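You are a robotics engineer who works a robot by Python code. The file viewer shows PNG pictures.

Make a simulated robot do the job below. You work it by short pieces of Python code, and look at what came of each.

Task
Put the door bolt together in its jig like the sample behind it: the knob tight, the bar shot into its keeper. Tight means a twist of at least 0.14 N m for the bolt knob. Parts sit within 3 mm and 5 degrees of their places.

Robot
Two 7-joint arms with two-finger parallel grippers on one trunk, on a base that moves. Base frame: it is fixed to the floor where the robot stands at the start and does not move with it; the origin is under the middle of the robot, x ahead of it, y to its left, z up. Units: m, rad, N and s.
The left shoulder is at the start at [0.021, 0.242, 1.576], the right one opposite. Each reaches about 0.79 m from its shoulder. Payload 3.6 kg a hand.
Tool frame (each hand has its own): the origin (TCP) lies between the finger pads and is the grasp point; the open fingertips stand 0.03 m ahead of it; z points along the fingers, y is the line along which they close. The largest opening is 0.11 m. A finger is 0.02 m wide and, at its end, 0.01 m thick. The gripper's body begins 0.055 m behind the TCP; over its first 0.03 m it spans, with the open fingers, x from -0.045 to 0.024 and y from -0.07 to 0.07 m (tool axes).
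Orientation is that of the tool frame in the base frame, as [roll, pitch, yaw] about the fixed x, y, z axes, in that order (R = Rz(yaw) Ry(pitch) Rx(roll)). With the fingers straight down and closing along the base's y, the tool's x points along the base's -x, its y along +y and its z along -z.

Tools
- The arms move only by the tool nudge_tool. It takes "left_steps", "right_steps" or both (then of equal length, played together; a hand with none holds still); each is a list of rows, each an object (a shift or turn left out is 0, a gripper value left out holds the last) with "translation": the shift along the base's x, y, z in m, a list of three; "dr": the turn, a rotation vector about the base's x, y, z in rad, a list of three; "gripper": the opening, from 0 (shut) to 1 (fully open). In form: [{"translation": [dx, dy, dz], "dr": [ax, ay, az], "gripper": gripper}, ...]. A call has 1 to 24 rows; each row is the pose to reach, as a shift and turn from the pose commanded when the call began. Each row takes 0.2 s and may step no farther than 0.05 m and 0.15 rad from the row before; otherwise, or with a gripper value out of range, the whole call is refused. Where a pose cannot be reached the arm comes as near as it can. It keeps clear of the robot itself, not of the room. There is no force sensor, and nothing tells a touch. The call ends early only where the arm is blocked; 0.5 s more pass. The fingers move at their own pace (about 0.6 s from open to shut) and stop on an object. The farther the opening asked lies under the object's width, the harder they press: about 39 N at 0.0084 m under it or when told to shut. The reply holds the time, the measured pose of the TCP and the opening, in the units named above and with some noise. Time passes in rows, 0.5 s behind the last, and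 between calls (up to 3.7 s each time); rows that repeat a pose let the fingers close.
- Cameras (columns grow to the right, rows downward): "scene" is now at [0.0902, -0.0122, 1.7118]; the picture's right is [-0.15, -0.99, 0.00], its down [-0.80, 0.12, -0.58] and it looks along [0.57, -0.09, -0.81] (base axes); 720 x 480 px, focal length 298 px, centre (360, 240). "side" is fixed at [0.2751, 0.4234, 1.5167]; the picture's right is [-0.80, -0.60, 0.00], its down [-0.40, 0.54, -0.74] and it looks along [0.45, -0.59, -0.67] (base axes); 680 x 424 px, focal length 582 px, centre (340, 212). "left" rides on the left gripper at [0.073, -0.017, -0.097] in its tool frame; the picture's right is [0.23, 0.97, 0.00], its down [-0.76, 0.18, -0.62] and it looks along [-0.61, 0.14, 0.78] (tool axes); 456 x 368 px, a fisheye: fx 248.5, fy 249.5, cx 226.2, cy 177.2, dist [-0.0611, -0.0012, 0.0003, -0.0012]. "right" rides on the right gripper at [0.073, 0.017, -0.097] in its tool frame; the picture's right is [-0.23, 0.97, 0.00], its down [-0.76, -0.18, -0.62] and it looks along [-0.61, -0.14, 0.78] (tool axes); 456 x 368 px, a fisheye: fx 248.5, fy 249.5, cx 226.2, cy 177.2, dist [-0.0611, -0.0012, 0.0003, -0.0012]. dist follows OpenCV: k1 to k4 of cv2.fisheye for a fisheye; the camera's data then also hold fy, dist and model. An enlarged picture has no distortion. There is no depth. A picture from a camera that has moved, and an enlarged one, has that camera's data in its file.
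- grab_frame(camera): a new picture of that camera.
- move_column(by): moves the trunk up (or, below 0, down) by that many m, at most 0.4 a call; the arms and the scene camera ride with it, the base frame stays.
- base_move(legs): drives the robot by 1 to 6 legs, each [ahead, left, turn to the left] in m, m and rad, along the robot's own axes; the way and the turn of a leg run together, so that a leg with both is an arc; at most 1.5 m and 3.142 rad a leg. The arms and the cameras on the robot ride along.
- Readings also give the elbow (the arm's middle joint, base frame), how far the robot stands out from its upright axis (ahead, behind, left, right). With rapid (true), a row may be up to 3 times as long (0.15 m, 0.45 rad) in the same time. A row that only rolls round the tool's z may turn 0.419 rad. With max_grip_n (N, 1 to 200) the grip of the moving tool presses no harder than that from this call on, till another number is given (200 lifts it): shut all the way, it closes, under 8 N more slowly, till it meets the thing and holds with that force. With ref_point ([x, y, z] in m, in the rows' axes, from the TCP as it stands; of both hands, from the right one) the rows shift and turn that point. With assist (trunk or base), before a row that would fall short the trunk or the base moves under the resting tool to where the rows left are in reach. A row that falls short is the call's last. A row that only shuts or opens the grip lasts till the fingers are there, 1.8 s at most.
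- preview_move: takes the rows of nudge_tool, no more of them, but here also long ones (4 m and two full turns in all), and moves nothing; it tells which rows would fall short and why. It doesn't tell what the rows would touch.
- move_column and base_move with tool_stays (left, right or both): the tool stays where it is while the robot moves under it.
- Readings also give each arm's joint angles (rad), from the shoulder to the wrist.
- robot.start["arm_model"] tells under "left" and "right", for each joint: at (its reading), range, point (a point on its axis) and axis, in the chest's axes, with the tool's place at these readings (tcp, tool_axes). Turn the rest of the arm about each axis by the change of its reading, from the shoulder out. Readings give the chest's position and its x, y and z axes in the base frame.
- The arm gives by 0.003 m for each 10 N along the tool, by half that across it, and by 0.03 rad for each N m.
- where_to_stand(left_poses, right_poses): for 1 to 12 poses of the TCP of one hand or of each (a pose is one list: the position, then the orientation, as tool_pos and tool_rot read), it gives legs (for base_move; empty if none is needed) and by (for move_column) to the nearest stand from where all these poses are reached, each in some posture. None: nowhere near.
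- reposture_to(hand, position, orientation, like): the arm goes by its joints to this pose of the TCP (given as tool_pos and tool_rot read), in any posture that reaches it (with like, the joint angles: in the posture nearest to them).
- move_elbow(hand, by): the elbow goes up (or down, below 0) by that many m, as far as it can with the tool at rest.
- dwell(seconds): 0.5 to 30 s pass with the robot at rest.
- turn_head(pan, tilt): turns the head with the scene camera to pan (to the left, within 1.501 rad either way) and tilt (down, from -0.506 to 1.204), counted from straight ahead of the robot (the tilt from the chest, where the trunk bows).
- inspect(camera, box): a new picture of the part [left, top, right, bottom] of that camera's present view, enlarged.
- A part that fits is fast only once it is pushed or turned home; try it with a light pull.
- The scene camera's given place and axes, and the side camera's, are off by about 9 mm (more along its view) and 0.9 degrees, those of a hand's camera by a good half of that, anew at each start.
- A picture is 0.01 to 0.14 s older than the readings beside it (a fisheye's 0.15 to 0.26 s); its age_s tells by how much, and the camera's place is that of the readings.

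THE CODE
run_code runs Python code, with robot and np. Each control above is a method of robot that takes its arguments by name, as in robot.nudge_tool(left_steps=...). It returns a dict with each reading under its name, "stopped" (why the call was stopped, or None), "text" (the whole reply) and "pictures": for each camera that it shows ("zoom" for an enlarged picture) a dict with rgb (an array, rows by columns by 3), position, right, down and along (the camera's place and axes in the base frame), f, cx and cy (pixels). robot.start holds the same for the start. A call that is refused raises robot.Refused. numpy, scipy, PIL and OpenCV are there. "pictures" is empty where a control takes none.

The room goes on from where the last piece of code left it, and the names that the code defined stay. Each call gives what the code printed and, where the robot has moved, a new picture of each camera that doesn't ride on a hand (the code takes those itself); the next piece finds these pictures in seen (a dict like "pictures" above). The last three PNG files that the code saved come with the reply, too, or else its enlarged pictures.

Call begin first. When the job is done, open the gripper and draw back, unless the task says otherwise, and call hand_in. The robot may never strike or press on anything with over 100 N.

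Request:
begin()

```text
The code runs in /workdir/runs/start0.
time_s: 0.0
left_tool_pos: [0.3391, 0.0842, 1.1174]
left_tool_rot: [3.141, -0.002, -3.141]
left_gripper_width: 0.1099
left_joint angles: [0.164, 0.033, -0.56, 1.677, 0.929, -2.255, 1.388]
left_elbow: [0.0953, 0.2377, 1.2702]
right_tool_pos: [0.3866, -0.2752, 1.1484]
right_tool_rot: [3.141, 0.0, 3.141]
right_gripper_width: 0.1105
right_joint angles: [0.208, -0.131, 0.232, 1.716, 0.738, -2.412, 0.66]
right_elbow: [0.1115, -0.2085, 1.2784]
trunk travel left (down, up): [-0.689, 0.074]
robot x, y, heading: [0.0016, -0.002, -0.008]
stands out: [0.445, 0.27, 0.307, 0.345]
chest position: [0.0015, 0.0004, 1.5768]
chest axes: [[1.0, 0.0, -0.0017], [0.0, 1.0, 0.0], [0.0017, 0.0, 1.0]]
head pan, tilt: [-0.152, 0.951]
at 0 s; pictures: scene, side
```

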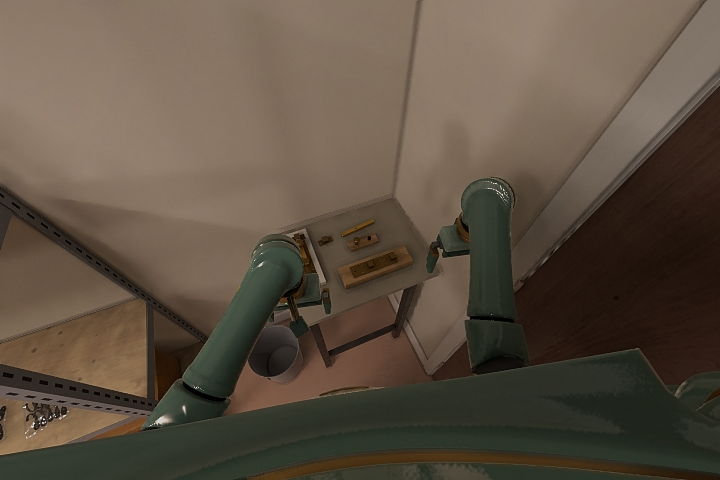

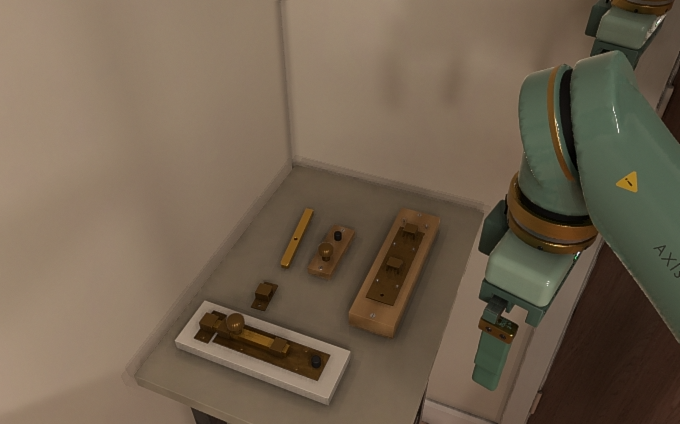

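```python
from PIL import Image
import cv2, json
def save(p, name, scale=1):
    im = Image.fromarray(p['rgb'])
    if scale!=1: im = im.resize((int(im.width*scale), int(im.height*scale)), Image.LANCZOS)
    im.save(name)
def info(p): return {k:(np.round(v,4).tolist() if not isinstance(v,str) else v) for k,v in p.items() if k!='rgb'}
print(robot.start.keys())
print(robot.start['arm_model'])
r=robot.inspect(camera='side', box=[165,280,365,410]); z1=r['pictures']['zoom']; save(z1,'a.png'); print(info(z1), z1['rgb'].shape)
r=robot.inspect(camera='side', box=[240,195,450,345]); z2=r['pictures']['zoom']; save(z2,'b.png')
r=robot.inspect(camera='scene', box=[280,200,430,300]); z3=r['pictures']['zoom']; save(z3,'c.png')
print(r['text'])
```

```text
dict_keys(['stopped', 'text', 'time_s', 'left_tool_pos', 'left_tool_rot', 'left_gripper_width', 'left_joint angles', 'left_elbow', 'right_tool_pos', 'right_tool_rot', 'right_gripper_width', 'right_joint angles', 'right_elbow', 'trunk travel left (down, up)', 'robot x, y, heading', 'stands out', 'chest position', 'chest axes', 'head pan, tilt', 'pictures', 'arm_model'])
{'left': {'at': [0.16424, 0.03334, -0.56043, 1.67656, 0.92834, -2.25462, 1.38823], 'range': [[-1.15192, 2.96706], [-0.40143, 2.56563], [-2.56563, 2.56563], [0.03491, 2.51327], [-2.86234, 2.86234], [-2.86234, 2.86234], [-3.00197, 3.00197]], 'point': [[0.0196, 0.1737, 0.0002], [0.0196, 0.2418, 0.0002], [0.0349, 0.2449, -0.092], [0.0951, 0.2367, -0.3038], [0.1776, 0.187, -0.3113], [0.3376, 0.0829, -0.2673], [0.3376, 0.0829, -0.3223]], 'axis': [[0.0, -1.0, 0.0], [0.9865, 0.0, 0.1637], [-0.1636, -0.0333, 0.986], [-0.5197, -0.8466, -0.1149], [-0.8166, 0.5317, -0.2247], [-0.8523, -0.1574, 0.4989], [-0.0015, -0.0001, 1.0]], 'slides': [False, False, False, False, False, False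, False], 'tcp': [0.3378, 0.0829, -0.4573], 'tool_axes': [[-1.0, -0.0002, -0.0015], [-0.0002, 1.0, 0.0001], [0.0015, 0.0001, -1.0]]}, 'right': {'at': [0.20822, -0.13055, 0.23143, 1.71548, 0.73793, -2.41205, 0.65956], 'range': [[-1.15192, 2.96706], [-0.40143, 2.56563], [-2.56563, 2.56563], [0.03491, 2.51327], [-2.86234, 2.86234], [-2.86234, 2.86234], [-3.00197, 3.00197]], 'point': [[0.0196, -0.1736, 0.0003], [0.0196, -0.2416, 0.0003], [0.0388, -0.2295, -0.0905], [0.1116, -0.2077, -0.2974], [0.2062, -0.2274, -0.296], [0.3861, -0.2751, -0.2352], [0.3862, -0.2751, -0.2902]], 'axis': [[0.0, -1.0, 0.0], [-0.9783, 0.0, -0.2071], [0.2053, 0.1301, -0.97], [-0.1981, -0.9651, -0.1714], [0.9188, -0.2438, 0.3104], [0.5315, -0.6843, -0.4992], [0.0017, 0.0, -1.0]], 'slides': [False, False, False, False, False, False, False], 'tcp': [0.3865, -0.2751, -0.4252], 'tool_axes': [[-1.0, 0.0, -0.0017], [0.0, 1.0, 0.0], [0.0017, 0.0, -1.0]]}}
{'position': [0.2751, 0.4234, 1.5167], 'right': [-0.8, -0.6, 0.0], 'down': [-0.4024, 0.5366, -0.7417], 'along': [0.445, -0.5933, -0.6708], 'f': 1899.7, 'cx': 584.6, 'cy': -221.8, 'age_s': 0.024} (424, 680, 3)
4.80 times; it has an f, cx and cy of its own
at 0 s; pictures: a.png, b.png, c.png
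```

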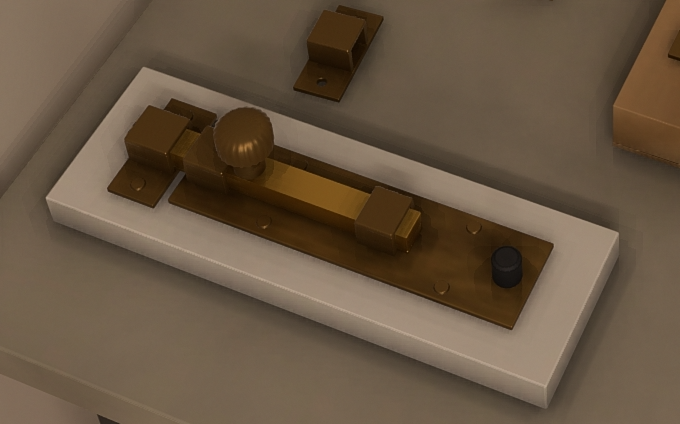

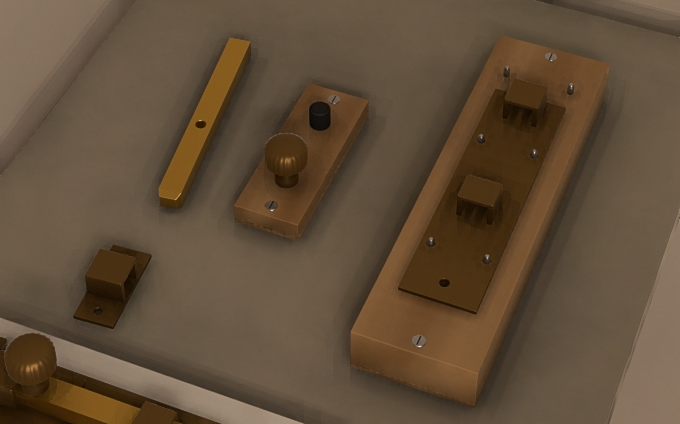

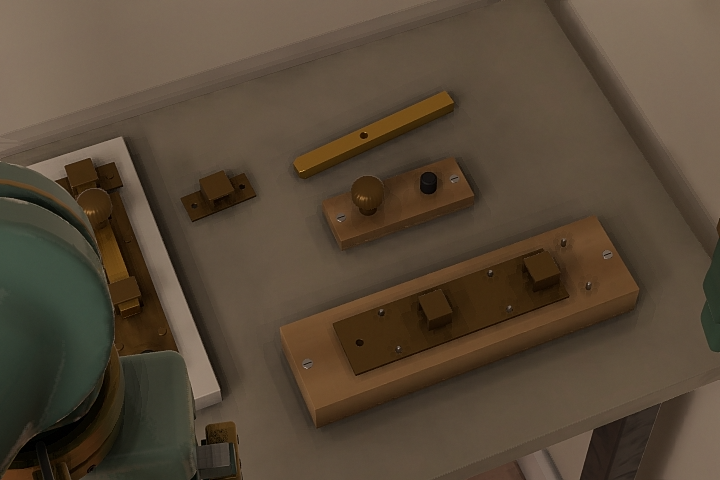

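```python
def zoom(cam, box, name=None, bright=1.6):
    r=robot.inspect(camera=cam, box=box); z=r['pictures']['zoom']
    if name:
        a=np.clip(255*(z['rgb']/255.*bright)**0.9,0,255).astype(np.uint8)
        Image.fromarray(a).save(name)
    return z
zs1=zoom('side',[170,295,283,366],'a.png')
zs2=zoom('side',[345,205,465,320],'b.png')
zs3=zoom('side',[250,200,363,315],'c.png')
```

```text
at 0 s; pictures: a.png, b.png, c.png
```

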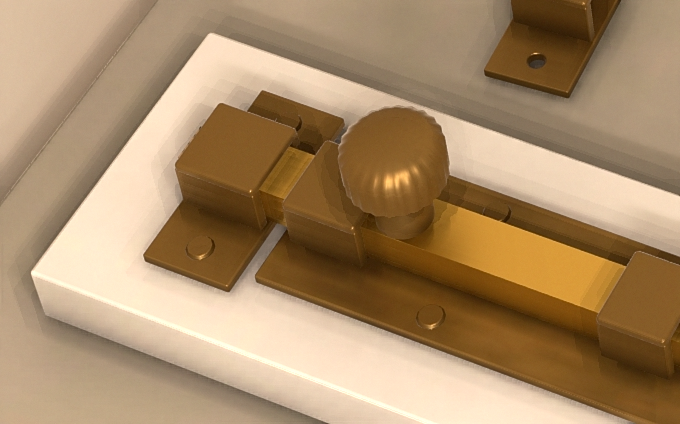

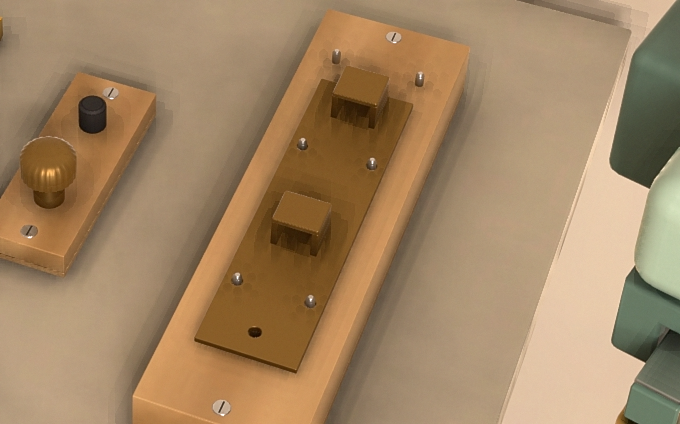

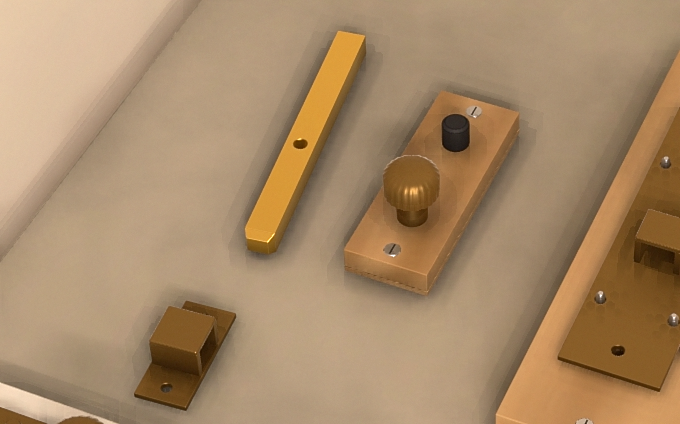

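```python
from scipy.spatial.transform import Rotation as Rot
def ray(p,u,v):
    if p.get('dist') is not None and 'dist' in p:
        K=np.array([[p['f'],0,p['cx']],[0,p.get('fy',p['f']),p['cy']],[0,0,1.]])
        x,y=cv2.fisheye.undistortPoints(np.array([[[u,v]]],float),K,np.array(p['dist'],float))[0,0]
    else:
        x,y=(u-p['cx'])/p['f'],(v-p['cy'])/p['f']
    d=np.array(p['along'])+x*np.array(p['right'])+y*np.array(p['down'])
    return np.array(p['position'],float), d/np.linalg.norm(d)
def tri(obs):
    A=np.zeros((3,3));b=np.zeros(3);rs=[]
    for p,u,v in obs:
        o,d=ray(p,u,v);M=np.eye(3)-np.outer(d,d);A+=M;b+=M@o;rs.append((o,M))
    X=np.linalg.solve(A,b)
    return X,[np.linalg.norm(M@(X-o)) for o,M in rs]
def onz(p,u,v,z):
    o,d=ray(p,u,v);return o+d*(z-o[2])/d[2]
def proj(p,X):
    d=np.array(X,float)-np.array(p['position'])
    c=np.array([d@np.array(p['right']),d@np.array(p['down']),d@np.array(p['along'])])
    if p.get('dist') is not None:
        K=np.array([[p['f'],0,p['cx']],[0,p.get('fy',p['f']),p['cy']],[0,0,1.]])
        return cv2.fisheye.distortPoints(np.array([[c[:2]/c[2]]]),K,np.array(p['dist'],float))[0,0]
    return np.array([p['cx']+p['f']*c[0]/c[2],p['cy']+p['f']*c[1]/c[2]])
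np.set_printoptions(precision=4,suppress=True,linewidth=150)
pts={'barhole':((200.5,124),(364,134.5)),'jigscrewL':((419,341),(307,364)),'jigscrewR':((551,57),(607,255)),'platehole':((444,283),(359.5,342.5)),
'holdL':((271,206),(341,217)),'holdR':((334,100),(454,179)),'keephole':((97,310),(194,204)),'pintop':((319.5,108),(428,177)),'kp1':((506.5,68),(563.5,240)),'kp2':((570.5,86),(589,283)),
'barR':((240,39),(449,96)),'knob':((286,152),(367.5,189))}
for k,(a,b) in pts.items():
    X,e=tri([(z2,*a),(z3,*b)]);print(k,X,np.round(e,4))
print(info(robot.grab_frame(camera='left')['pictures']['left']))
pl=robot.grab_frame(camera='left')['pictures']['left'];pr=robot.grab_frame(camera='right')['pictures']['right']
save(pl,'a.png',2);save(pr,'b.png',2)
```

```text
barhole [ 0.7688 -0.1003  0.8165] [0.0079 0.0079]
jigscrewL [ 0.5608 -0.0301  0.838 ] [0.0079 0.0079]
jigscrewR [ 0.617  -0.256   0.8395] [0.0067 0.0067]
platehole [ 0.5709 -0.0682  0.8404] [0.0077 0.0077]
holdL [ 0.6914 -0.0714  0.8192] [0.008 0.008]
holdR [ 0.7132 -0.1619  0.8207] [0.0074 0.0074]
keephole [0.7278 0.0379 0.8074] [0.0087 0.0087]
pintop [ 0.7084 -0.1405  0.8337] [0.0077 0.0077]
kp1 [ 0.6311 -0.2265  0.8446] [0.0068 0.0068]
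kp2 [ 0.5923 -0.236   0.8446] [0.0071 0.0071]
barR [ 0.7968 -0.1734  0.8178] [0.0074 0.0074]
knob [ 0.6967 -0.0926  0.8432] [0.0083 0.0083]
{'position': [0.2654, 0.0654, 1.2141], 'right': [-0.2278, 0.9737, 0.0009], 'down': [0.7619, 0.1777, 0.6229], 'along': [0.6063, 0.1426, -0.7823], 'f': 248.5, 'cx': 226.2, 'cy': 177.2, 'fy': 249.5, 'dist': [-0.0611, -0.0012, 0.0003, -0.0012], 'model': 'fisheye', 'age_s': 0.226}
at 0 s; pictures: a.png, b.png
```

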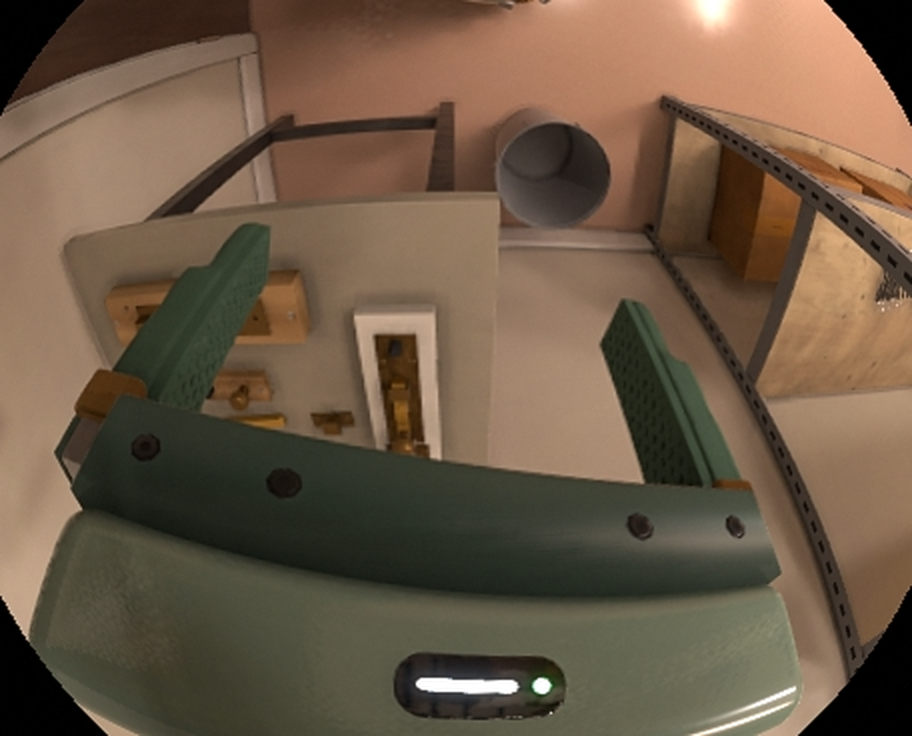

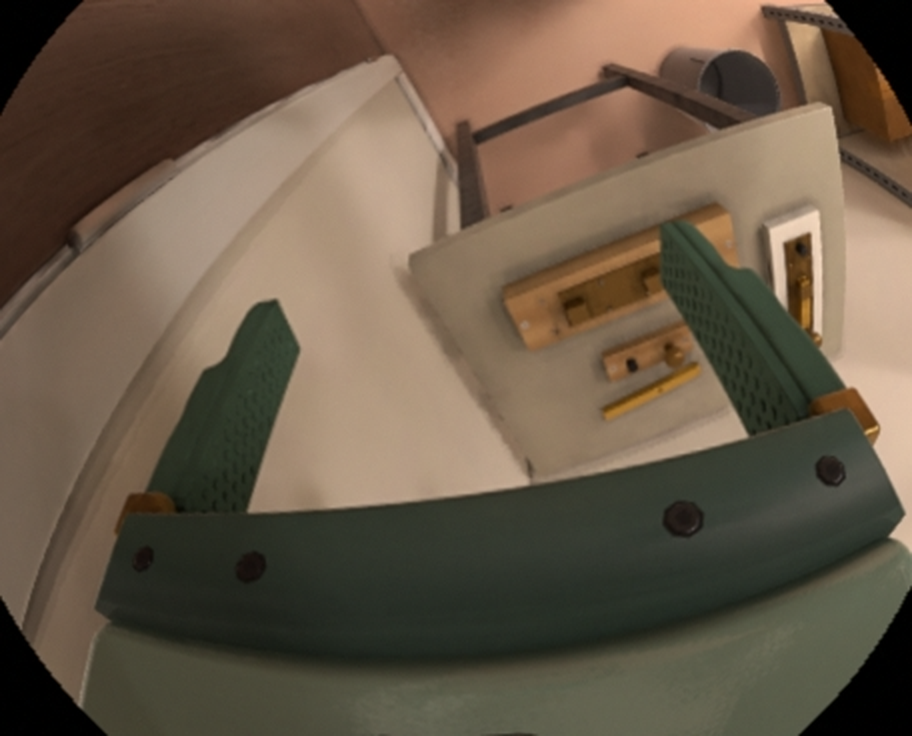

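```python
S=robot.start['pictures']['scene'];D=robot.start['pictures']['side']
for n,(u,v) in {'farR':(392,197),'frontR':(439,273),'front mid':(330,317),'back':(290,229)}.items(): print(n,onz(S,u,v,0.805))
for n,(u,v) in {'farR':(294,165),'frontR':(484,210),'backL':(136,378),'front':(420,400)}.items(): print(n,onz(D,u,v,0.805))
for n,(u,v) in {'floor corner':(431,376),'floor wall':(407,322),'skirt':(215,350)}.items(): print(n,onz(S,u,v,0.0))
print(tri([(S,392,197),(D,294,165)]))
def rpy(R): return Rot.from_matrix(R).as_euler('xyz')
def Rdown(yaw):  # tool fingers down; yaw=0: tool x = -X, tool y=+Y
    return Rot.from_euler('z',yaw).as_matrix()@np.diag([-1.,1,-1])
th=np.radians(14)
P=[[0.77,-0.10,0.83],[0.73,0.03,0.83],[0.58,-0.07,0.86],[0.61,-0.23,0.86],[0.70,-0.1,0.86],[0.55,0.0,0.86]]
for yaw in [th,th+np.pi/2,th-np.pi/2,th+np.pi]:
    poses=[list(p)+list(rpy(Rdown(yaw))) for p in P]
    for h in ['left','right']:
        r=robot.where_to_stand(**{h+'_poses':poses}); print(round(np.degrees(yaw)),h,r['text'])
```

```text
farR [ 0.9266 -0.2751  0.805 ]
frontR [ 0.5489 -0.3594  0.805 ]
front mid [0.4484 0.0288 0.805 ]
back [0.8211 0.1479 0.805 ]
farR [ 0.9049 -0.263   0.805 ]
frontR [ 0.5399 -0.3684  0.805 ]
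backL [0.7676 0.2376 0.805 ]
front [0.4356 0.0305 0.805 ]
floor corner [ 0.36  -0.436  0.   ]
floor wall [ 0.6671 -0.381   0.    ]
skirt [0.6729 0.7183 0.    ]
(array([ 0.9217, -0.2751,  0.7983]), [np.float64(0.008150192215821701), np.float64(0.00815019221582151)])
14 left legs: [[0.15, -0.15, 0.0]]
by: -0.6
14 right legs: [[0.15, 0.075, 0.0]]
by: -0.6
104 left legs: [[0.15, -0.15, 0.0]]
by: -0.6
104 right legs: [[0.15, 0.075, 0.0]]
by: -0.6
-76 left legs: [[0.15, -0.15, 0.0]]
by: -0.6
-76 right legs: [[0.15, 0.075, 0.0]]
by: -0.6
194 left legs: [[0.15, -0.15, 0.0]]
by: -0.6
194 right legs: [[0.15, 0.075, 0.0]]
by: -0.6
at 0 s; pictures: scene, side
```

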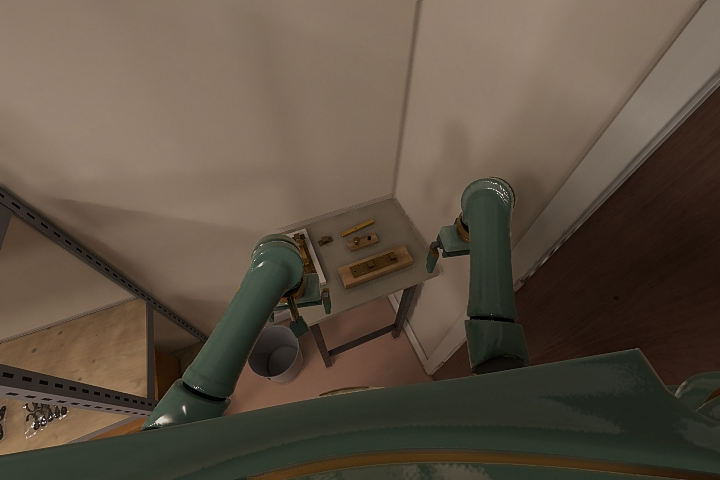

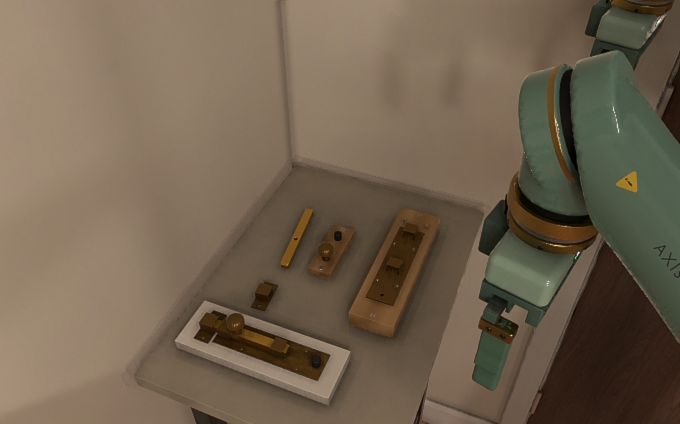

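```python
r=robot.turn_head(pan=1.2,tilt=1.0); a=robot.grab_frame(camera='scene')['pictures']['scene']; save(a,'a.png')
r=robot.turn_head(pan=-1.3,tilt=1.0); b=robot.grab_frame(camera='scene')['pictures']['scene']; save(b,'b.png')
r=robot.turn_head(pan=0,tilt=1.0); print(r['text']); print(r['pictures'].keys())
```

```text
time_s: 6.4
left_tool_pos: [0.3391, 0.0842, 1.1174]
left_tool_rot: [3.141, -0.002, -3.141]
left_gripper_width: 0.1099
left_joint angles: [0.164, 0.033, -0.56, 1.677, 0.929, -2.255, 1.388]
left_elbow: [0.0943, 0.2348, 1.2719]
right_tool_pos: [0.3866, -0.2752, 1.1484]
right_tool_rot: [3.141, 0.0, 3.141]
right_gripper_width: 0.1105
right_joint angles: [0.208, -0.131, 0.232, 1.716, 0.738, -2.412, 0.66]
right_elbow: [0.1115, -0.2085, 1.2784]
trunk travel left (down, up): [-0.689, 0.074]
robot x, y, heading: [0.0016, -0.002, -0.008]
stands out: [0.445, 0.27, 0.307, 0.345]
chest position: [0.0015, 0.0004, 1.5768]
chest axes: [[1.0, 0.0, -0.0017], [0.0, 1.0, 0.0], [0.0017, 0.0, 1.0]]
head pan, tilt: [0.0, 0.998]
dict_keys([])
at 6 s; pictures: scene, side, a.png, b.png
```

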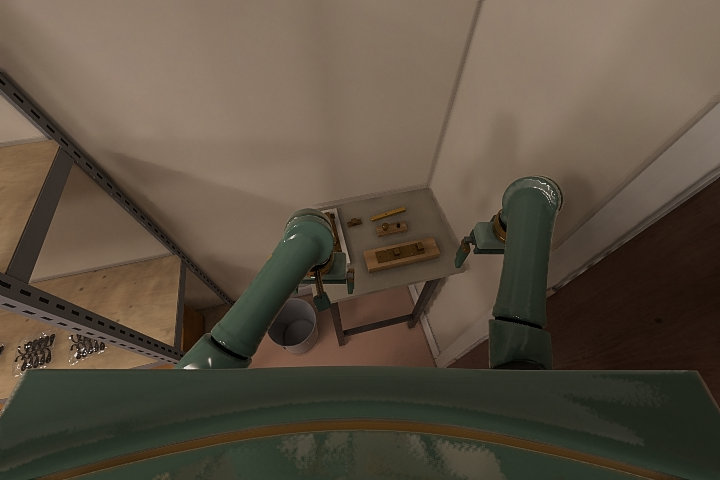

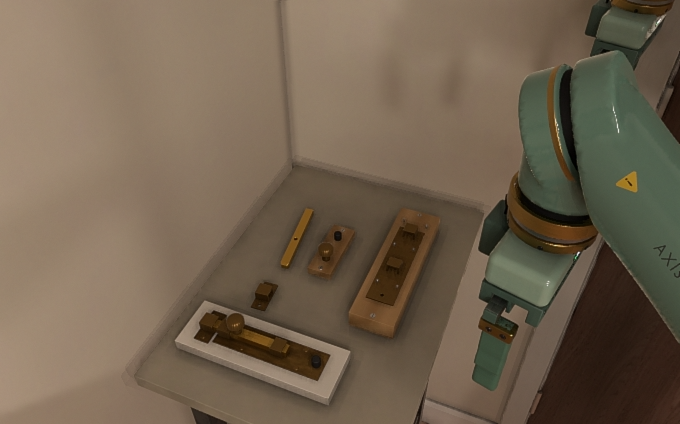

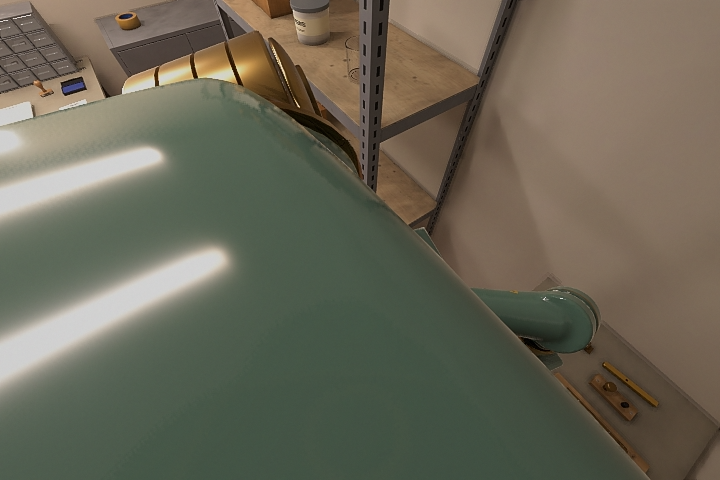

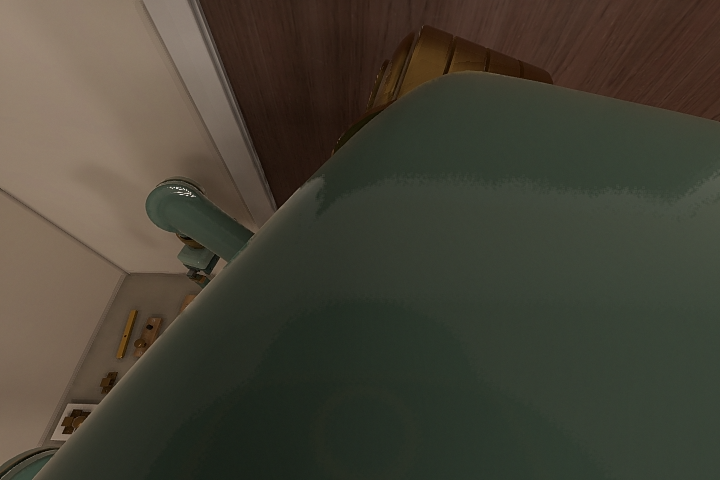

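```python
r=robot.base_move(legs=[[0,0,0.252],[0.13,-0.02,0]]); print(r['text'])
r=robot.move_column(by=-0.25,tool_stays='both'); print(r['text'])
```

```text
time_s: 9.4
left_tool_pos: [0.4383, 0.1772, 1.119]
left_tool_rot: [-3.141, 0.0, -2.892]
left_gripper_width: 0.1099
left_joint angles: [0.164, 0.033, -0.56, 1.676, 0.929, -2.253, 1.388]
left_elbow: [0.1682, 0.2702, 1.2724]
right_tool_pos: [0.574, -0.1581, 1.1505]
right_tool_rot: [-3.141, -0.001, -2.891]
right_gripper_width: 0.1105
right_joint angles: [0.208, -0.131, 0.23, 1.716, 0.738, -2.412, 0.66]
right_elbow: [0.2913, -0.1591, 1.2793]
trunk travel left (down, up): [-0.689, 0.074]
robot x, y, heading: [0.1297, 0.0141, 0.25]
stands out: [0.444, 0.315, 0.307, 0.345]
chest position: [0.1301, 0.0131, 1.5759]
chest axes: [[0.9688, 0.2477, -0.0009], [-0.2477, 0.9688, -0.0002], [0.0008, 0.0004, 1.0]]
head pan, tilt: [0.0, 0.998]
time_s: 10.0
left_tool_pos: [0.4386, 0.1772, 1.1188]
left_tool_rot: [-3.141, 0.0, -2.89]
left_gripper_width: 0.1099
left_joint angles: [0.164, 0.033, -0.56, 1.676, 0.929, -2.253, 1.388]
left_elbow: [0.1682, 0.2702, 1.2724]
right_tool_pos: [0.5744, -0.1582, 1.1502]
right_tool_rot: [-3.141, -0.001, -2.891]
right_gripper_width: 0.1105
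right_joint angles: [0.208, -0.131, 0.23, 1.716, 0.738, -2.412, 0.66]
right_elbow: [0.2913, -0.1591, 1.2793]
right hand out of reach, approached as far as the arm can: row 1
trunk travel left (down, up): [-0.689, 0.074]
robot x, y, heading: [0.1295, 0.0141, 0.25]
stands out: [0.445, 0.314, 0.307, 0.345]
chest position: [0.1316, 0.0135, 1.5762]
chest axes: [[0.9688, 0.2477, -0.0014], [-0.2477, 0.9688, 0.0], [0.0013, 0.0004, 1.0]]
head pan, tilt: [0.0, 0.998]
at 10 s; pictures: scene, side
```

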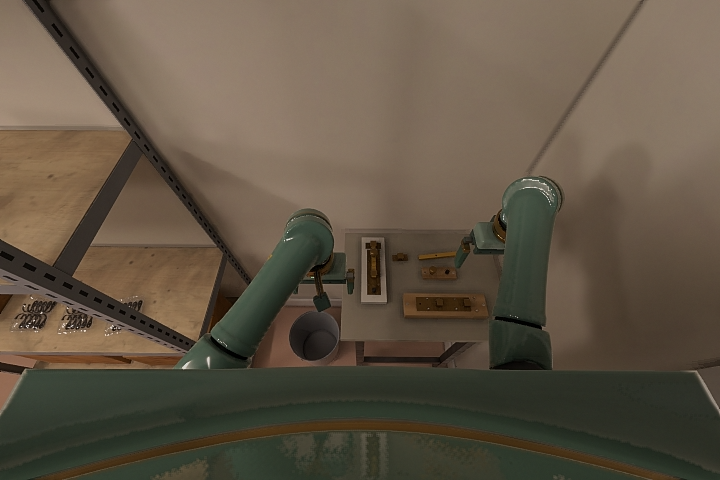

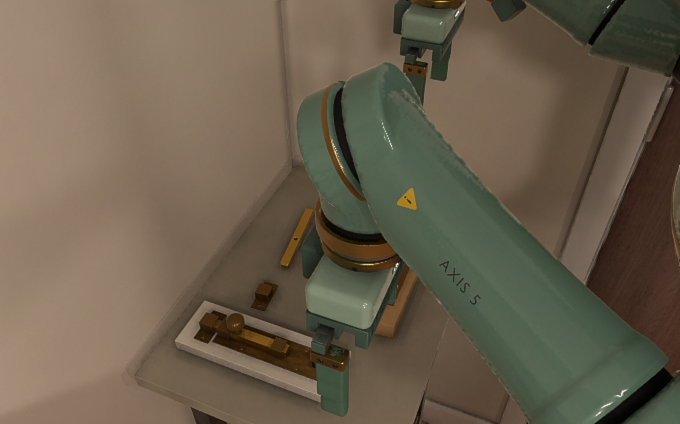

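```python
TH=0.25
RT=Rot.from_euler('z',TH).as_matrix()
def T2B(p): return RT@np.array(p,float)
def B2T(p): return RT.T@np.array(p,float)
last=r
def pose(h,r=None):
    r=r or last
    return np.array(r[h+'_tool_pos']),Rot.from_euler('xyz',r[h+'_tool_rot']).as_matrix()
def brief(r,h='right'):
    p,R=pose(h,r)
    yaw=np.arctan2(-R[0,1],R[1,1])-TH
    print(f"t={r['time_s']} {h} T={B2T(p)} yaw={np.degrees(yaw):.2f} zaxisT={B2T(R[:,2])} w={r[h+'_gripper_width']} q={r[h+'_joint angles']} elbT={B2T(r[h+'_elbow'])} stopped={r['stopped']}")
def mkrows(dp,dr,step=0.03,astep=0.12,grip=None,hold=0,n=None):
    if n is None: n=max(1,int(np.ceil(max(np.linalg.norm(dp)/step,np.linalg.norm(dr)/astep))))
    rows=[]
    for i in list(range(1,n+1))+[n]*hold:
        row={'translation':(np.array(dp)*i/n).tolist(),'dr':(np.array(dr)*i/n).tolist()}
        if grip is not None: row['gripper']=float(grip)
        rows.append(row)
    return rows
def rel(h,dpT=(0,0,0),drT=(0,0,0),step=0.03,astep=0.12,grip=None,hold=0,quiet=False,**kw):
    global last
    dp=T2B(dpT);dr=T2B(drT)
    n=max(1,int(np.ceil(max(np.linalg.norm(dp)/step,np.linalg.norm(dr)/astep)-1e-9)))
    k=int(np.ceil(n/(24-hold)))
    for j in range(k):
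        last=robot.nudge_tool(**{h+'_steps':mkrows(dp/k,dr/k,step,astep,grip,hold if j==k-1 else 0,n=int(np.ceil(n/k)))},**kw)
        if last['stopped'] or 'out of reach' in last['text'] or 'short' in last['text']:
            print('!!',last['stopped'],[l for l in last['text'].split('\n') if 'row' in l]);break
    if not quiet: brief(last,h)
    return last
def goto(h,pT,R=None,**kw):
    p,R0=pose(h)
    dr=np.zeros(3) if R is None else Rot.from_matrix(R@R0.T).as_rotvec()
    return rel(h,np.array(pT)-B2T(p),B2T(dr),**kw)
def RD(yawdeg): return Rdown(TH+np.radians(yawdeg))
Sc=seen['scene']
print('shelf post',B2T(onz(Sc,250,283,0)), 'bin',B2T(onz(Sc,314,334,0.28)))
brief(last,'left');brief(last,'right')
goto('left',[0.42,0.24,1.10])
last=robot.move_column(by=-0.17); print(last['text'])
```

```text
shelf post [0.9975 0.6663 0.    ] bin [0.6067 0.1978 0.28  ]
t=10.0 left T=[0.4688 0.0632 1.1188] yaw=0.09 zaxisT=[ 0.     -0.0006 -1.    ] w=0.1099 q=[0.164, 0.033, -0.56, 1.676, 0.929, -2.253, 1.388] elbT=[0.2298 0.2202 1.2724] stopped=None
t=10.0 right T=[ 0.5174 -0.2954  1.1502] yaw=0.03 zaxisT=[-0.001  -0.0006 -1.    ] w=0.1105 q=[0.208, -0.131, 0.23, 1.716, 0.738, -2.412, 0.66] elbT=[ 0.2429 -0.2262  1.2793] stopped=None
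t=11.9 left T=[0.4192 0.2399 1.0978] yaw=-0.02 zaxisT=[-0.     -0.0016 -1.    ] w=0.1099 q=[-0.098, 0.436, -0.304, 1.915, 1.072, -2.051, 1.1] elbT=[0.1524 0.3454 1.2901] stopped=None
time_s: 14.5
left_tool_pos: [0.3473, 0.3352, 0.9288]
left_tool_rot: [-3.141, 0.0, -2.892]
left_gripper_width: 0.1099
left_joint angles: [-0.014, 0.618, -0.494, 1.939, 1.136, -1.922, 1.225]
left_elbow: [0.0726, 0.4241, 1.143]
right_tool_pos: [0.5747, -0.1572, 0.9803]
right_tool_rot: [-3.141, -0.001, -2.891]
right_gripper_width: 0.1105
right_joint angles: [0.204, -0.12, 0.218, 1.747, 0.771, -2.435, 0.688]
right_elbow: [0.2908, -0.1651, 1.1083]
trunk travel left (down, up): [-0.519, 0.244]
robot x, y, heading: [0.1295, 0.0141, 0.25]
stands out: [0.445, 0.314, 0.488, 0.345]
chest position: [0.1378, 0.0144, 1.4059]
chest axes: [[0.9686, 0.2477, -0.0221], [-0.2477, 0.9688, 0.0], [0.0214, 0.0055, 0.9998]]
head pan, tilt: [0.0, 0.998]
at 14 s; pictures: scene, side
```

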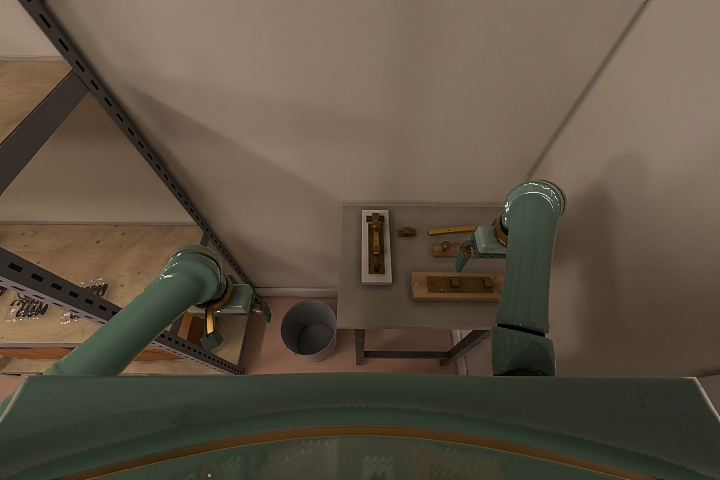

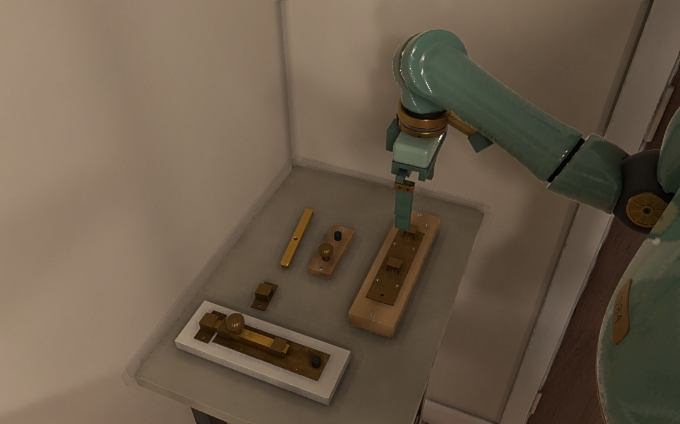

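```python
Sc=seen['scene']
print('posts',B2T(onz(Sc,240,373,0)),B2T(onz(Sc,258,296,0)))
print('legs',B2T(onz(Sc,360,364,0)),B2T(onz(Sc,444,364,0)),B2T(onz(Sc,460,374,0)))
AM=robot.start['arm_model']
def fk(h,q,r=None):
    r=r or last
    m=AM[h];R=np.eye(3);t=np.zeros(3);pts=[]
    for i in range(7):
        a=np.array(m['axis'][i]);a/=np.linalg.norm(a);p=np.array(m['point'][i])
        pts.append(R@p+t)
        Ri=Rot.from_rotvec(a*(q[i]-m['at'][i])).as_matrix()
        t=t+R@(p-Ri@p);R=R@Ri
    C=np.array(r['chest axes']).T;c=np.array(r['chest position'])
    return C@(R@np.array(m['tcp'])+t)+c, C@R@np.array(m['tool_axes']).T,[C@p+c for p in pts]
print(fk('right',last['right_joint angles'])[:2],pose('right'))
print(np.array([B2T(p) for p in fk('right',last['right_joint angles'])[2]]))
def prev(h,pT,R):
    p,R0=pose(h)
    r=robot.preview_move(**{h+'_steps':[{'translation':(T2B(pT)-p).tolist(),'dr':Rot.from_matrix(R@R0.T).as_rotvec().tolist()}]})
    print(pT,r['text'])
for k,(a,b) in pts.items():
    X,e=tri([(z2,*a),(z3,*b)]);print(k,B2T(X))
prev('right',[0.72,-0.25,0.84],RD(0))
prev('right',[0.72,-0.25,0.84],RD(90))
prev('right',[0.72,-0.25,0.84],RD(-90))
prev('right',[0.537,-0.15,0.88],RD(90))
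prev('right',[0.537,-0.15,0.88],RD(-90))
```

```text
posts [0.4623 0.5521 0.    ] [0.8519 0.5385 0.    ]
legs [ 0.5026 -0.0203  0.    ] [ 0.5026 -0.4271  0.    ] [ 0.458  -0.4965  0.    ]
(array([ 0.5727, -0.1586,  0.9805]), array([[-0.969 , -0.2471,  0.0002],
       [-0.2471,  0.969 , -0.0011],
       [ 0.0001, -0.0011, -1.    ]])) (array([ 0.5747, -0.1572,  0.9803]), array([[-0.9688, -0.248 , -0.0008],
       [-0.248 ,  0.9688, -0.0008],
       [ 0.001 , -0.0006, -1.    ]]))
[[ 0.1567 -0.1937  1.4058]
 [ 0.1568 -0.2617  1.4058]
 [ 0.1736 -0.2506  1.3144]
 [ 0.241  -0.2307  1.1055]
 [ 0.3357 -0.2498  1.1078]
 [ 0.5156 -0.2952  1.1705]
 [ 0.5156 -0.2952  1.1155]]
barhole [ 0.7201 -0.2874  0.8165]
jigscrewL [ 0.5359 -0.168   0.838 ]
jigscrewR [ 0.5345 -0.4007  0.8395]
platehole [ 0.5363 -0.2073  0.8404]
holdL [ 0.6523 -0.2402  0.8192]
holdR [ 0.651  -0.3333  0.8207]
keephole [ 0.7146 -0.1434  0.8074]
pintop [ 0.6516 -0.3114  0.8337]
kp1 [ 0.5555 -0.3756  0.8446]
kp2 [ 0.5155 -0.3752  0.8446]
barR [ 0.7291 -0.3651  0.8178]
knob [ 0.6521 -0.2621  0.8432]
[0.72, -0.25, 0.84] right hand would fall short: row 1 (row 1: the arm is stretched; short by 0.072 m and 0.0 rad; the last pose is in reach with the trunk moved by -0.2 m; with assist the robot looks for a place from which the rows are in reach)
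[0.72, -0.25, 0.84] right hand would fall short: row 1 (row 1: the arm is stretched; short by 0.074 m and 0.471 rad; the last pose is in reach with the trunk moved by -0.2 m; with assist the robot looks for a place from which the rows are in reach)
[0.72, -0.25, 0.84] right hand would fall short: row 1 (row 1: the arm is stretched; short by 0.074 m and 0.471 rad; the last pose is in reach with the trunk moved by -0.2 m; with assist the robot looks for a place from which the rows are in reach)
[0.537, -0.15, 0.88] every row is in reach
[0.537, -0.15, 0.88] every row is in reach
at 14 s; pictures: scene, side
```

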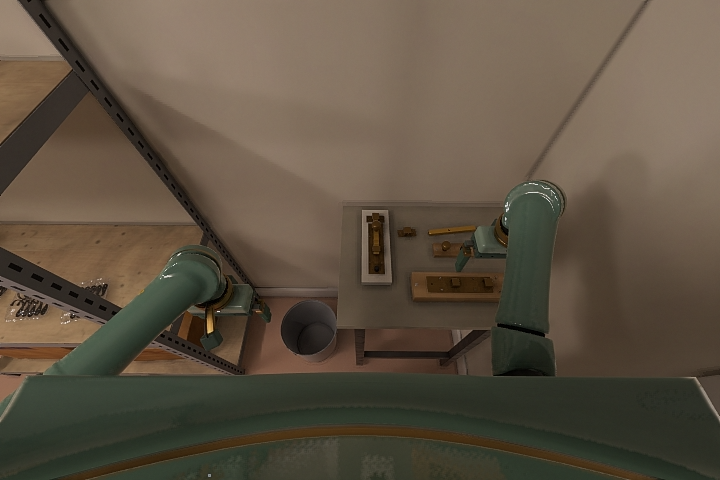

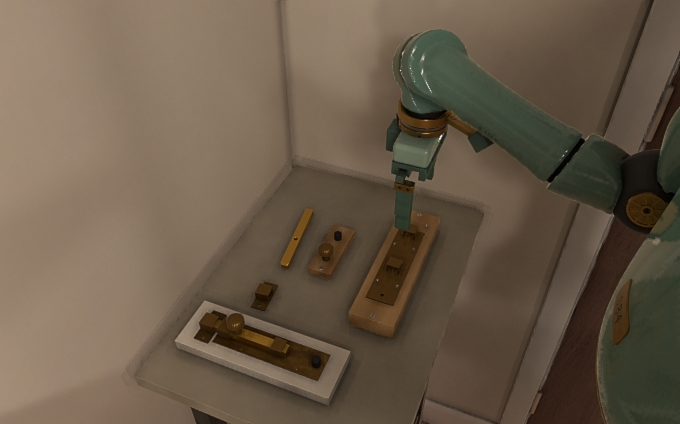

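```python
LOG=[]
def snap(cam,box=None,name=None,bright=1.3,scale=1):
    global last
    r=robot.grab_frame(camera=cam) if box is None else robot.inspect(camera=cam,box=[int(round(b)) for b in box])
    p=dict(r['pictures'][cam if box is None else 'zoom']);p['cam']=cam
    p['r']={k:v for k,v in r.items() if k not in('pictures',)}
    p['id']=len(LOG);LOG.append(p)
    if name:
        a=np.clip(255*(p['rgb']/255.*bright)**0.9,0,255).astype(np.uint8)
        im=Image.fromarray(a)
        if scale!=1: im=im.resize((int(im.width*scale),int(im.height*scale)),Image.BICUBIC)
        im.save(name)
    return p
goto('right',[0.60,-0.28,0.97])
f0=snap('right',None,'a.png',1,2);print(info({k:v for k,v in f0.items() if k!='r'}), f0['r'].keys())
f1=snap('right',[130,0,360,185],'b.png',1,2);print(info({k:v for k,v in f1.items() if k!='r'}),f1['rgb'].shape)
```

```text
t=15.5 right T=[ 0.6002 -0.2805  0.969 ] yaw=-0.08 zaxisT=[-0.005  -0.0036 -1.    ] w=0.1105 q=[0.442, -0.044, 0.12, 1.353, 0.691, -2.21, 0.672] elbT=[ 0.31   -0.2517  1.1347] stopped=None
{'position': [0.5744, -0.1272, 1.0663], 'right': [-0.0199, 0.9998, -0.003], 'down': [0.7834, 0.0174, 0.6212], 'along': [0.6211, 0.01, -0.7836], 'f': 248.5, 'cx': 226.2, 'cy': 177.2, 'fy': 249.5, 'dist': [-0.0611, -0.0012, 0.0003, -0.0012], 'model': 'fisheye', 'age_s': 0.191, 'cam': 'right', 'id': 0} dict_keys(['stopped', 'text', 'taken'])
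{'position': [0.5744, -0.1272, 1.0663], 'right': [-0.0199, 0.9998, -0.003], 'down': [0.7834, 0.0174, 0.6212], 'along': [0.6211, 0.01, -0.7836], 'f': 331.5, 'cx': 179.2, 'cy': 404.3, 'age_s': 0.191, 'cam': 'right', 'id': 1} (456, 456, 3)
at 15 s; pictures: scene, side, a.png, b.png
```

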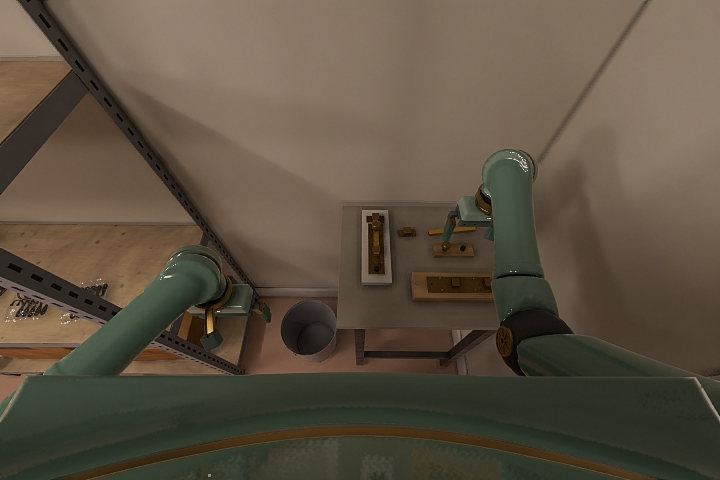

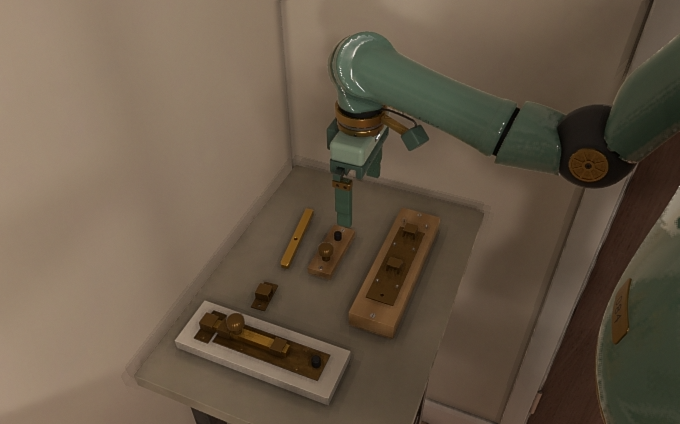

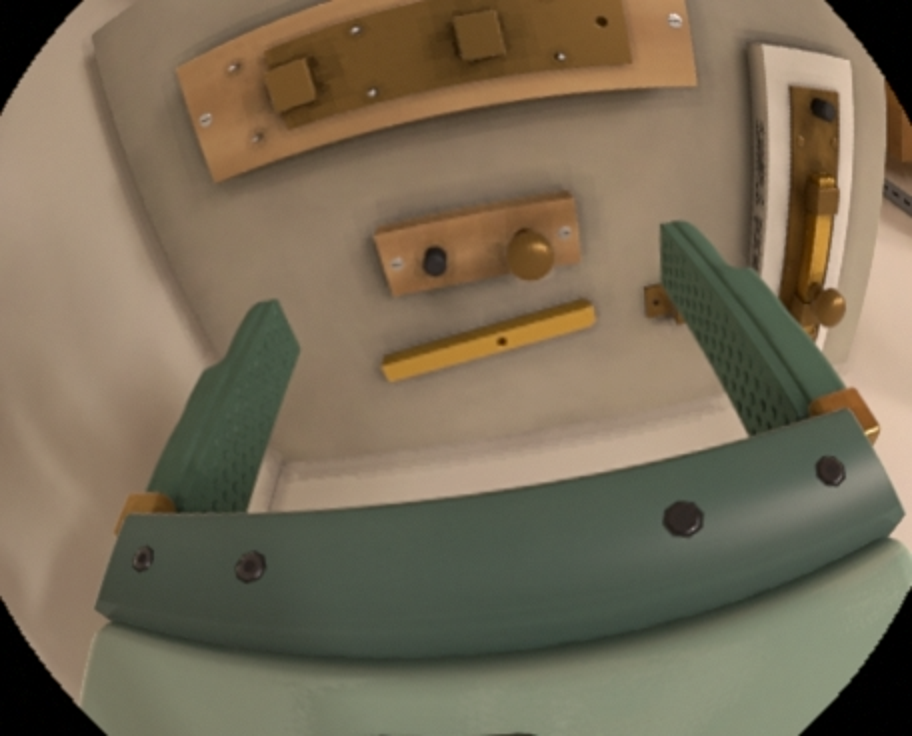

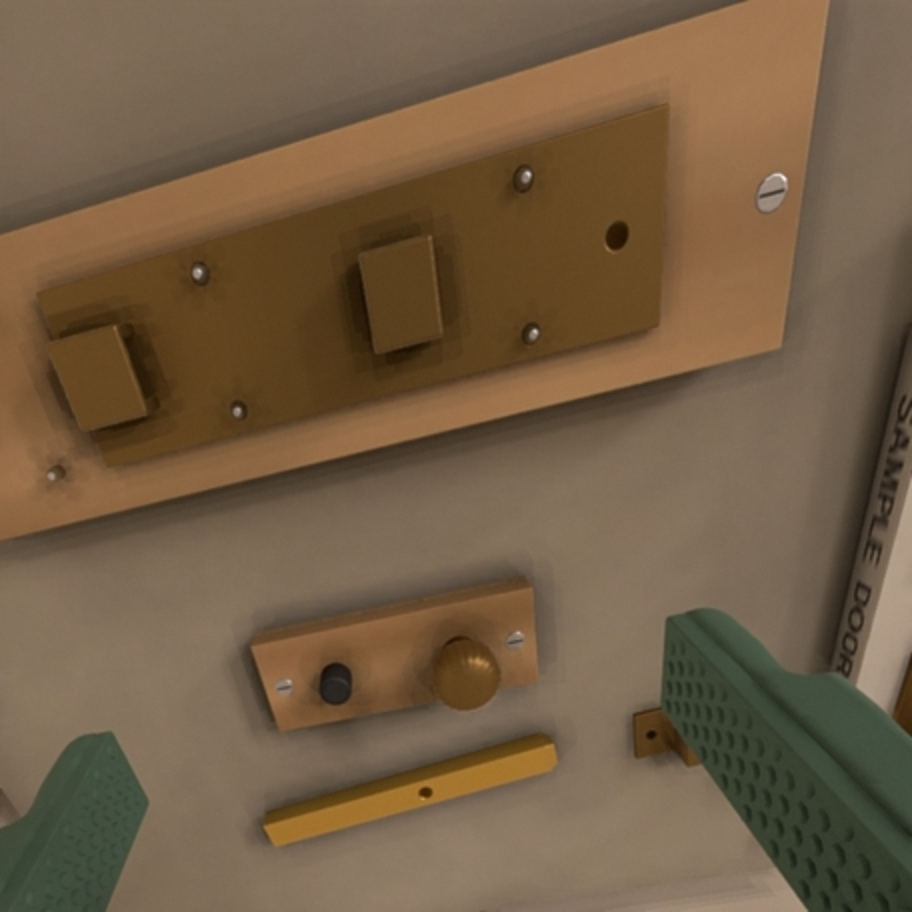

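```python
from scipy.optimize import least_squares
from scipy import ndimage as ndi
CAL={'right':np.zeros(6),'left':np.zeros(6),'side':np.zeros(6),'scene':np.zeros(6)}
def campose(p,cal=None):
    c=CAL[p['cam']] if cal is None else cal
    R=np.array([p['right'],p['down'],p['along']],float).T
    u,s,vt=np.linalg.svd(R);R=u@vt
    o=np.array(p['position'],float)+R@c[:3]
    R=R@Rot.from_rotvec(c[3:]).as_matrix()
    return RT.T@o,RT.T@R      # in table frame
def projT(p,X,cal=None):
    o,R=campose(p,cal);c=(np.atleast_2d(np.array(X,float))-o)@R
    xy=c[:,:2]/c[:,2:3]
    if p.get('dist') is not None:
        r=np.hypot(c[:,0],c[:,1])+1e-12;t=np.arctan2(r,c[:,2]);k=p['dist']
        td=t*(1+k[0]*t**2+k[1]*t**4+k[2]*t**6+k[3]*t**8)
        xy=c[:,:2]*(td/r)[:,None]
    out=np.stack([p['cx']+p['f']*xy[:,0],p['cy']+p.get('fy',p['f'])*xy[:,1]],1)
    return out if np.ndim(X)>1 else out[0]
def rayT(p,u,v,cal=None):
    o,R=campose(p,cal)
    if p.get('dist') is not None:
        K=np.array([[p['f'],0,p['cx']],[0,p.get('fy',p['f']),p['cy']],[0,0,1.]])
        x,y=cv2.fisheye.undistortPoints(np.array([[[u,v]]],float),K,np.array(p['dist'],float))[0,0]
    else: x,y=(u-p['cx'])/p['f'],(v-p['cy'])/p['f']
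    d=R@np.array([x,y,1.]);return o,d/np.linalg.norm(d)
def onzT(p,u,v,z):
    o,d=rayT(p,u,v);return o+d*(z-o[2])/d[2]
def triT(obs):
    A=np.zeros((3,3));b=np.zeros(3);rs=[]
    for p,u,v in obs:
        o,d=rayT(p,u,v);M=np.eye(3)-np.outer(d,d);A+=M;b+=M@o;rs.append((o,M))
    X=np.linalg.solve(A,b)
    return X,np.array([np.linalg.norm(M@(X-o)) for o,M in rs])
def ortho(p,c,half,res=1e-4):
    # top view: picture up = +v, picture right = -w
    hv,hw=(half,half) if np.isscalar(half) else half
    nv,nw=int(round(hv/res)),int(round(hw/res))
    jj,ii=np.meshgrid(np.arange(-nw,nw+1),np.arange(-nv,nv+1))
    X=np.stack([c[0]-ii*res,c[1]-jj*res,np.full(ii.shape,c[2])],-1)
    uv=projT(p,X.reshape(-1,3)).reshape(ii.shape+(2,)).astype(np.float32)
    im=cv2.remap(np.ascontiguousarray(p['rgb']),uv[...,0],uv[...,1],cv2.INTER_CUBIC)
    back=lambda j,i:np.array([c[0]-(i-nv)*res,c[1]-(j-nw)*res,c[2]])
    return im,back
SIZE={'right':(456,368),'left':(456,368),'side':(680,424),'scene':(720,480)}
def zoomat(cam,X,full,mag=6,name=None,**kw):
    u,v=projT(full,X);W,H=SIZE[cam]
    w,h=W/mag,H/mag
    if cam in('left','right'): w=h=H/mag
    if not(3<u<W-3 and 3<v<H-3): return None
    l=np.clip(u-w/2,0,W-w);t=np.clip(v-h/2,0,H-h)
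    return snap(cam,[l,t,l+w,t+h],name,**kw)
F={'jL':[0.5359,-0.168,0.838],'jR':[0.5345,-0.4007,0.838],'ph':[0.5363,-0.2073,0.8404],'hL':[0.6523,-0.2402,0.82],'hR':[0.651,-0.3333,0.82],'bh':[0.7201,-0.2874,0.8165]}
print(f0['position'],f0['right'],f0['r'])
ims=[]
for k,X in F.items():
    z=zoomat('right',X,f0)
    im,back=ortho(z,X,0.02); ims.append(im); print(k,z['f'],z['rgb'].shape)
Image.fromarray(np.vstack([np.hstack(ims[:3]),np.hstack(ims[3:])])).save('a.png')
```

```text
[ 0.5744 -0.1272  1.0663] [-0.0199  0.9998 -0.003 ] {'stopped': None, 'text': 'taken', 'taken': ''}
jL 792.7 (456, 456, 3)
jR 925.8 (456, 456, 3)
ph 949.5 (456, 456, 3)
hL 1623.3 (456, 456, 3)
hR 1701.1 (456, 456, 3)
bh 1701.1 (456, 456, 3)
at 15 s; pictures: a.png
```

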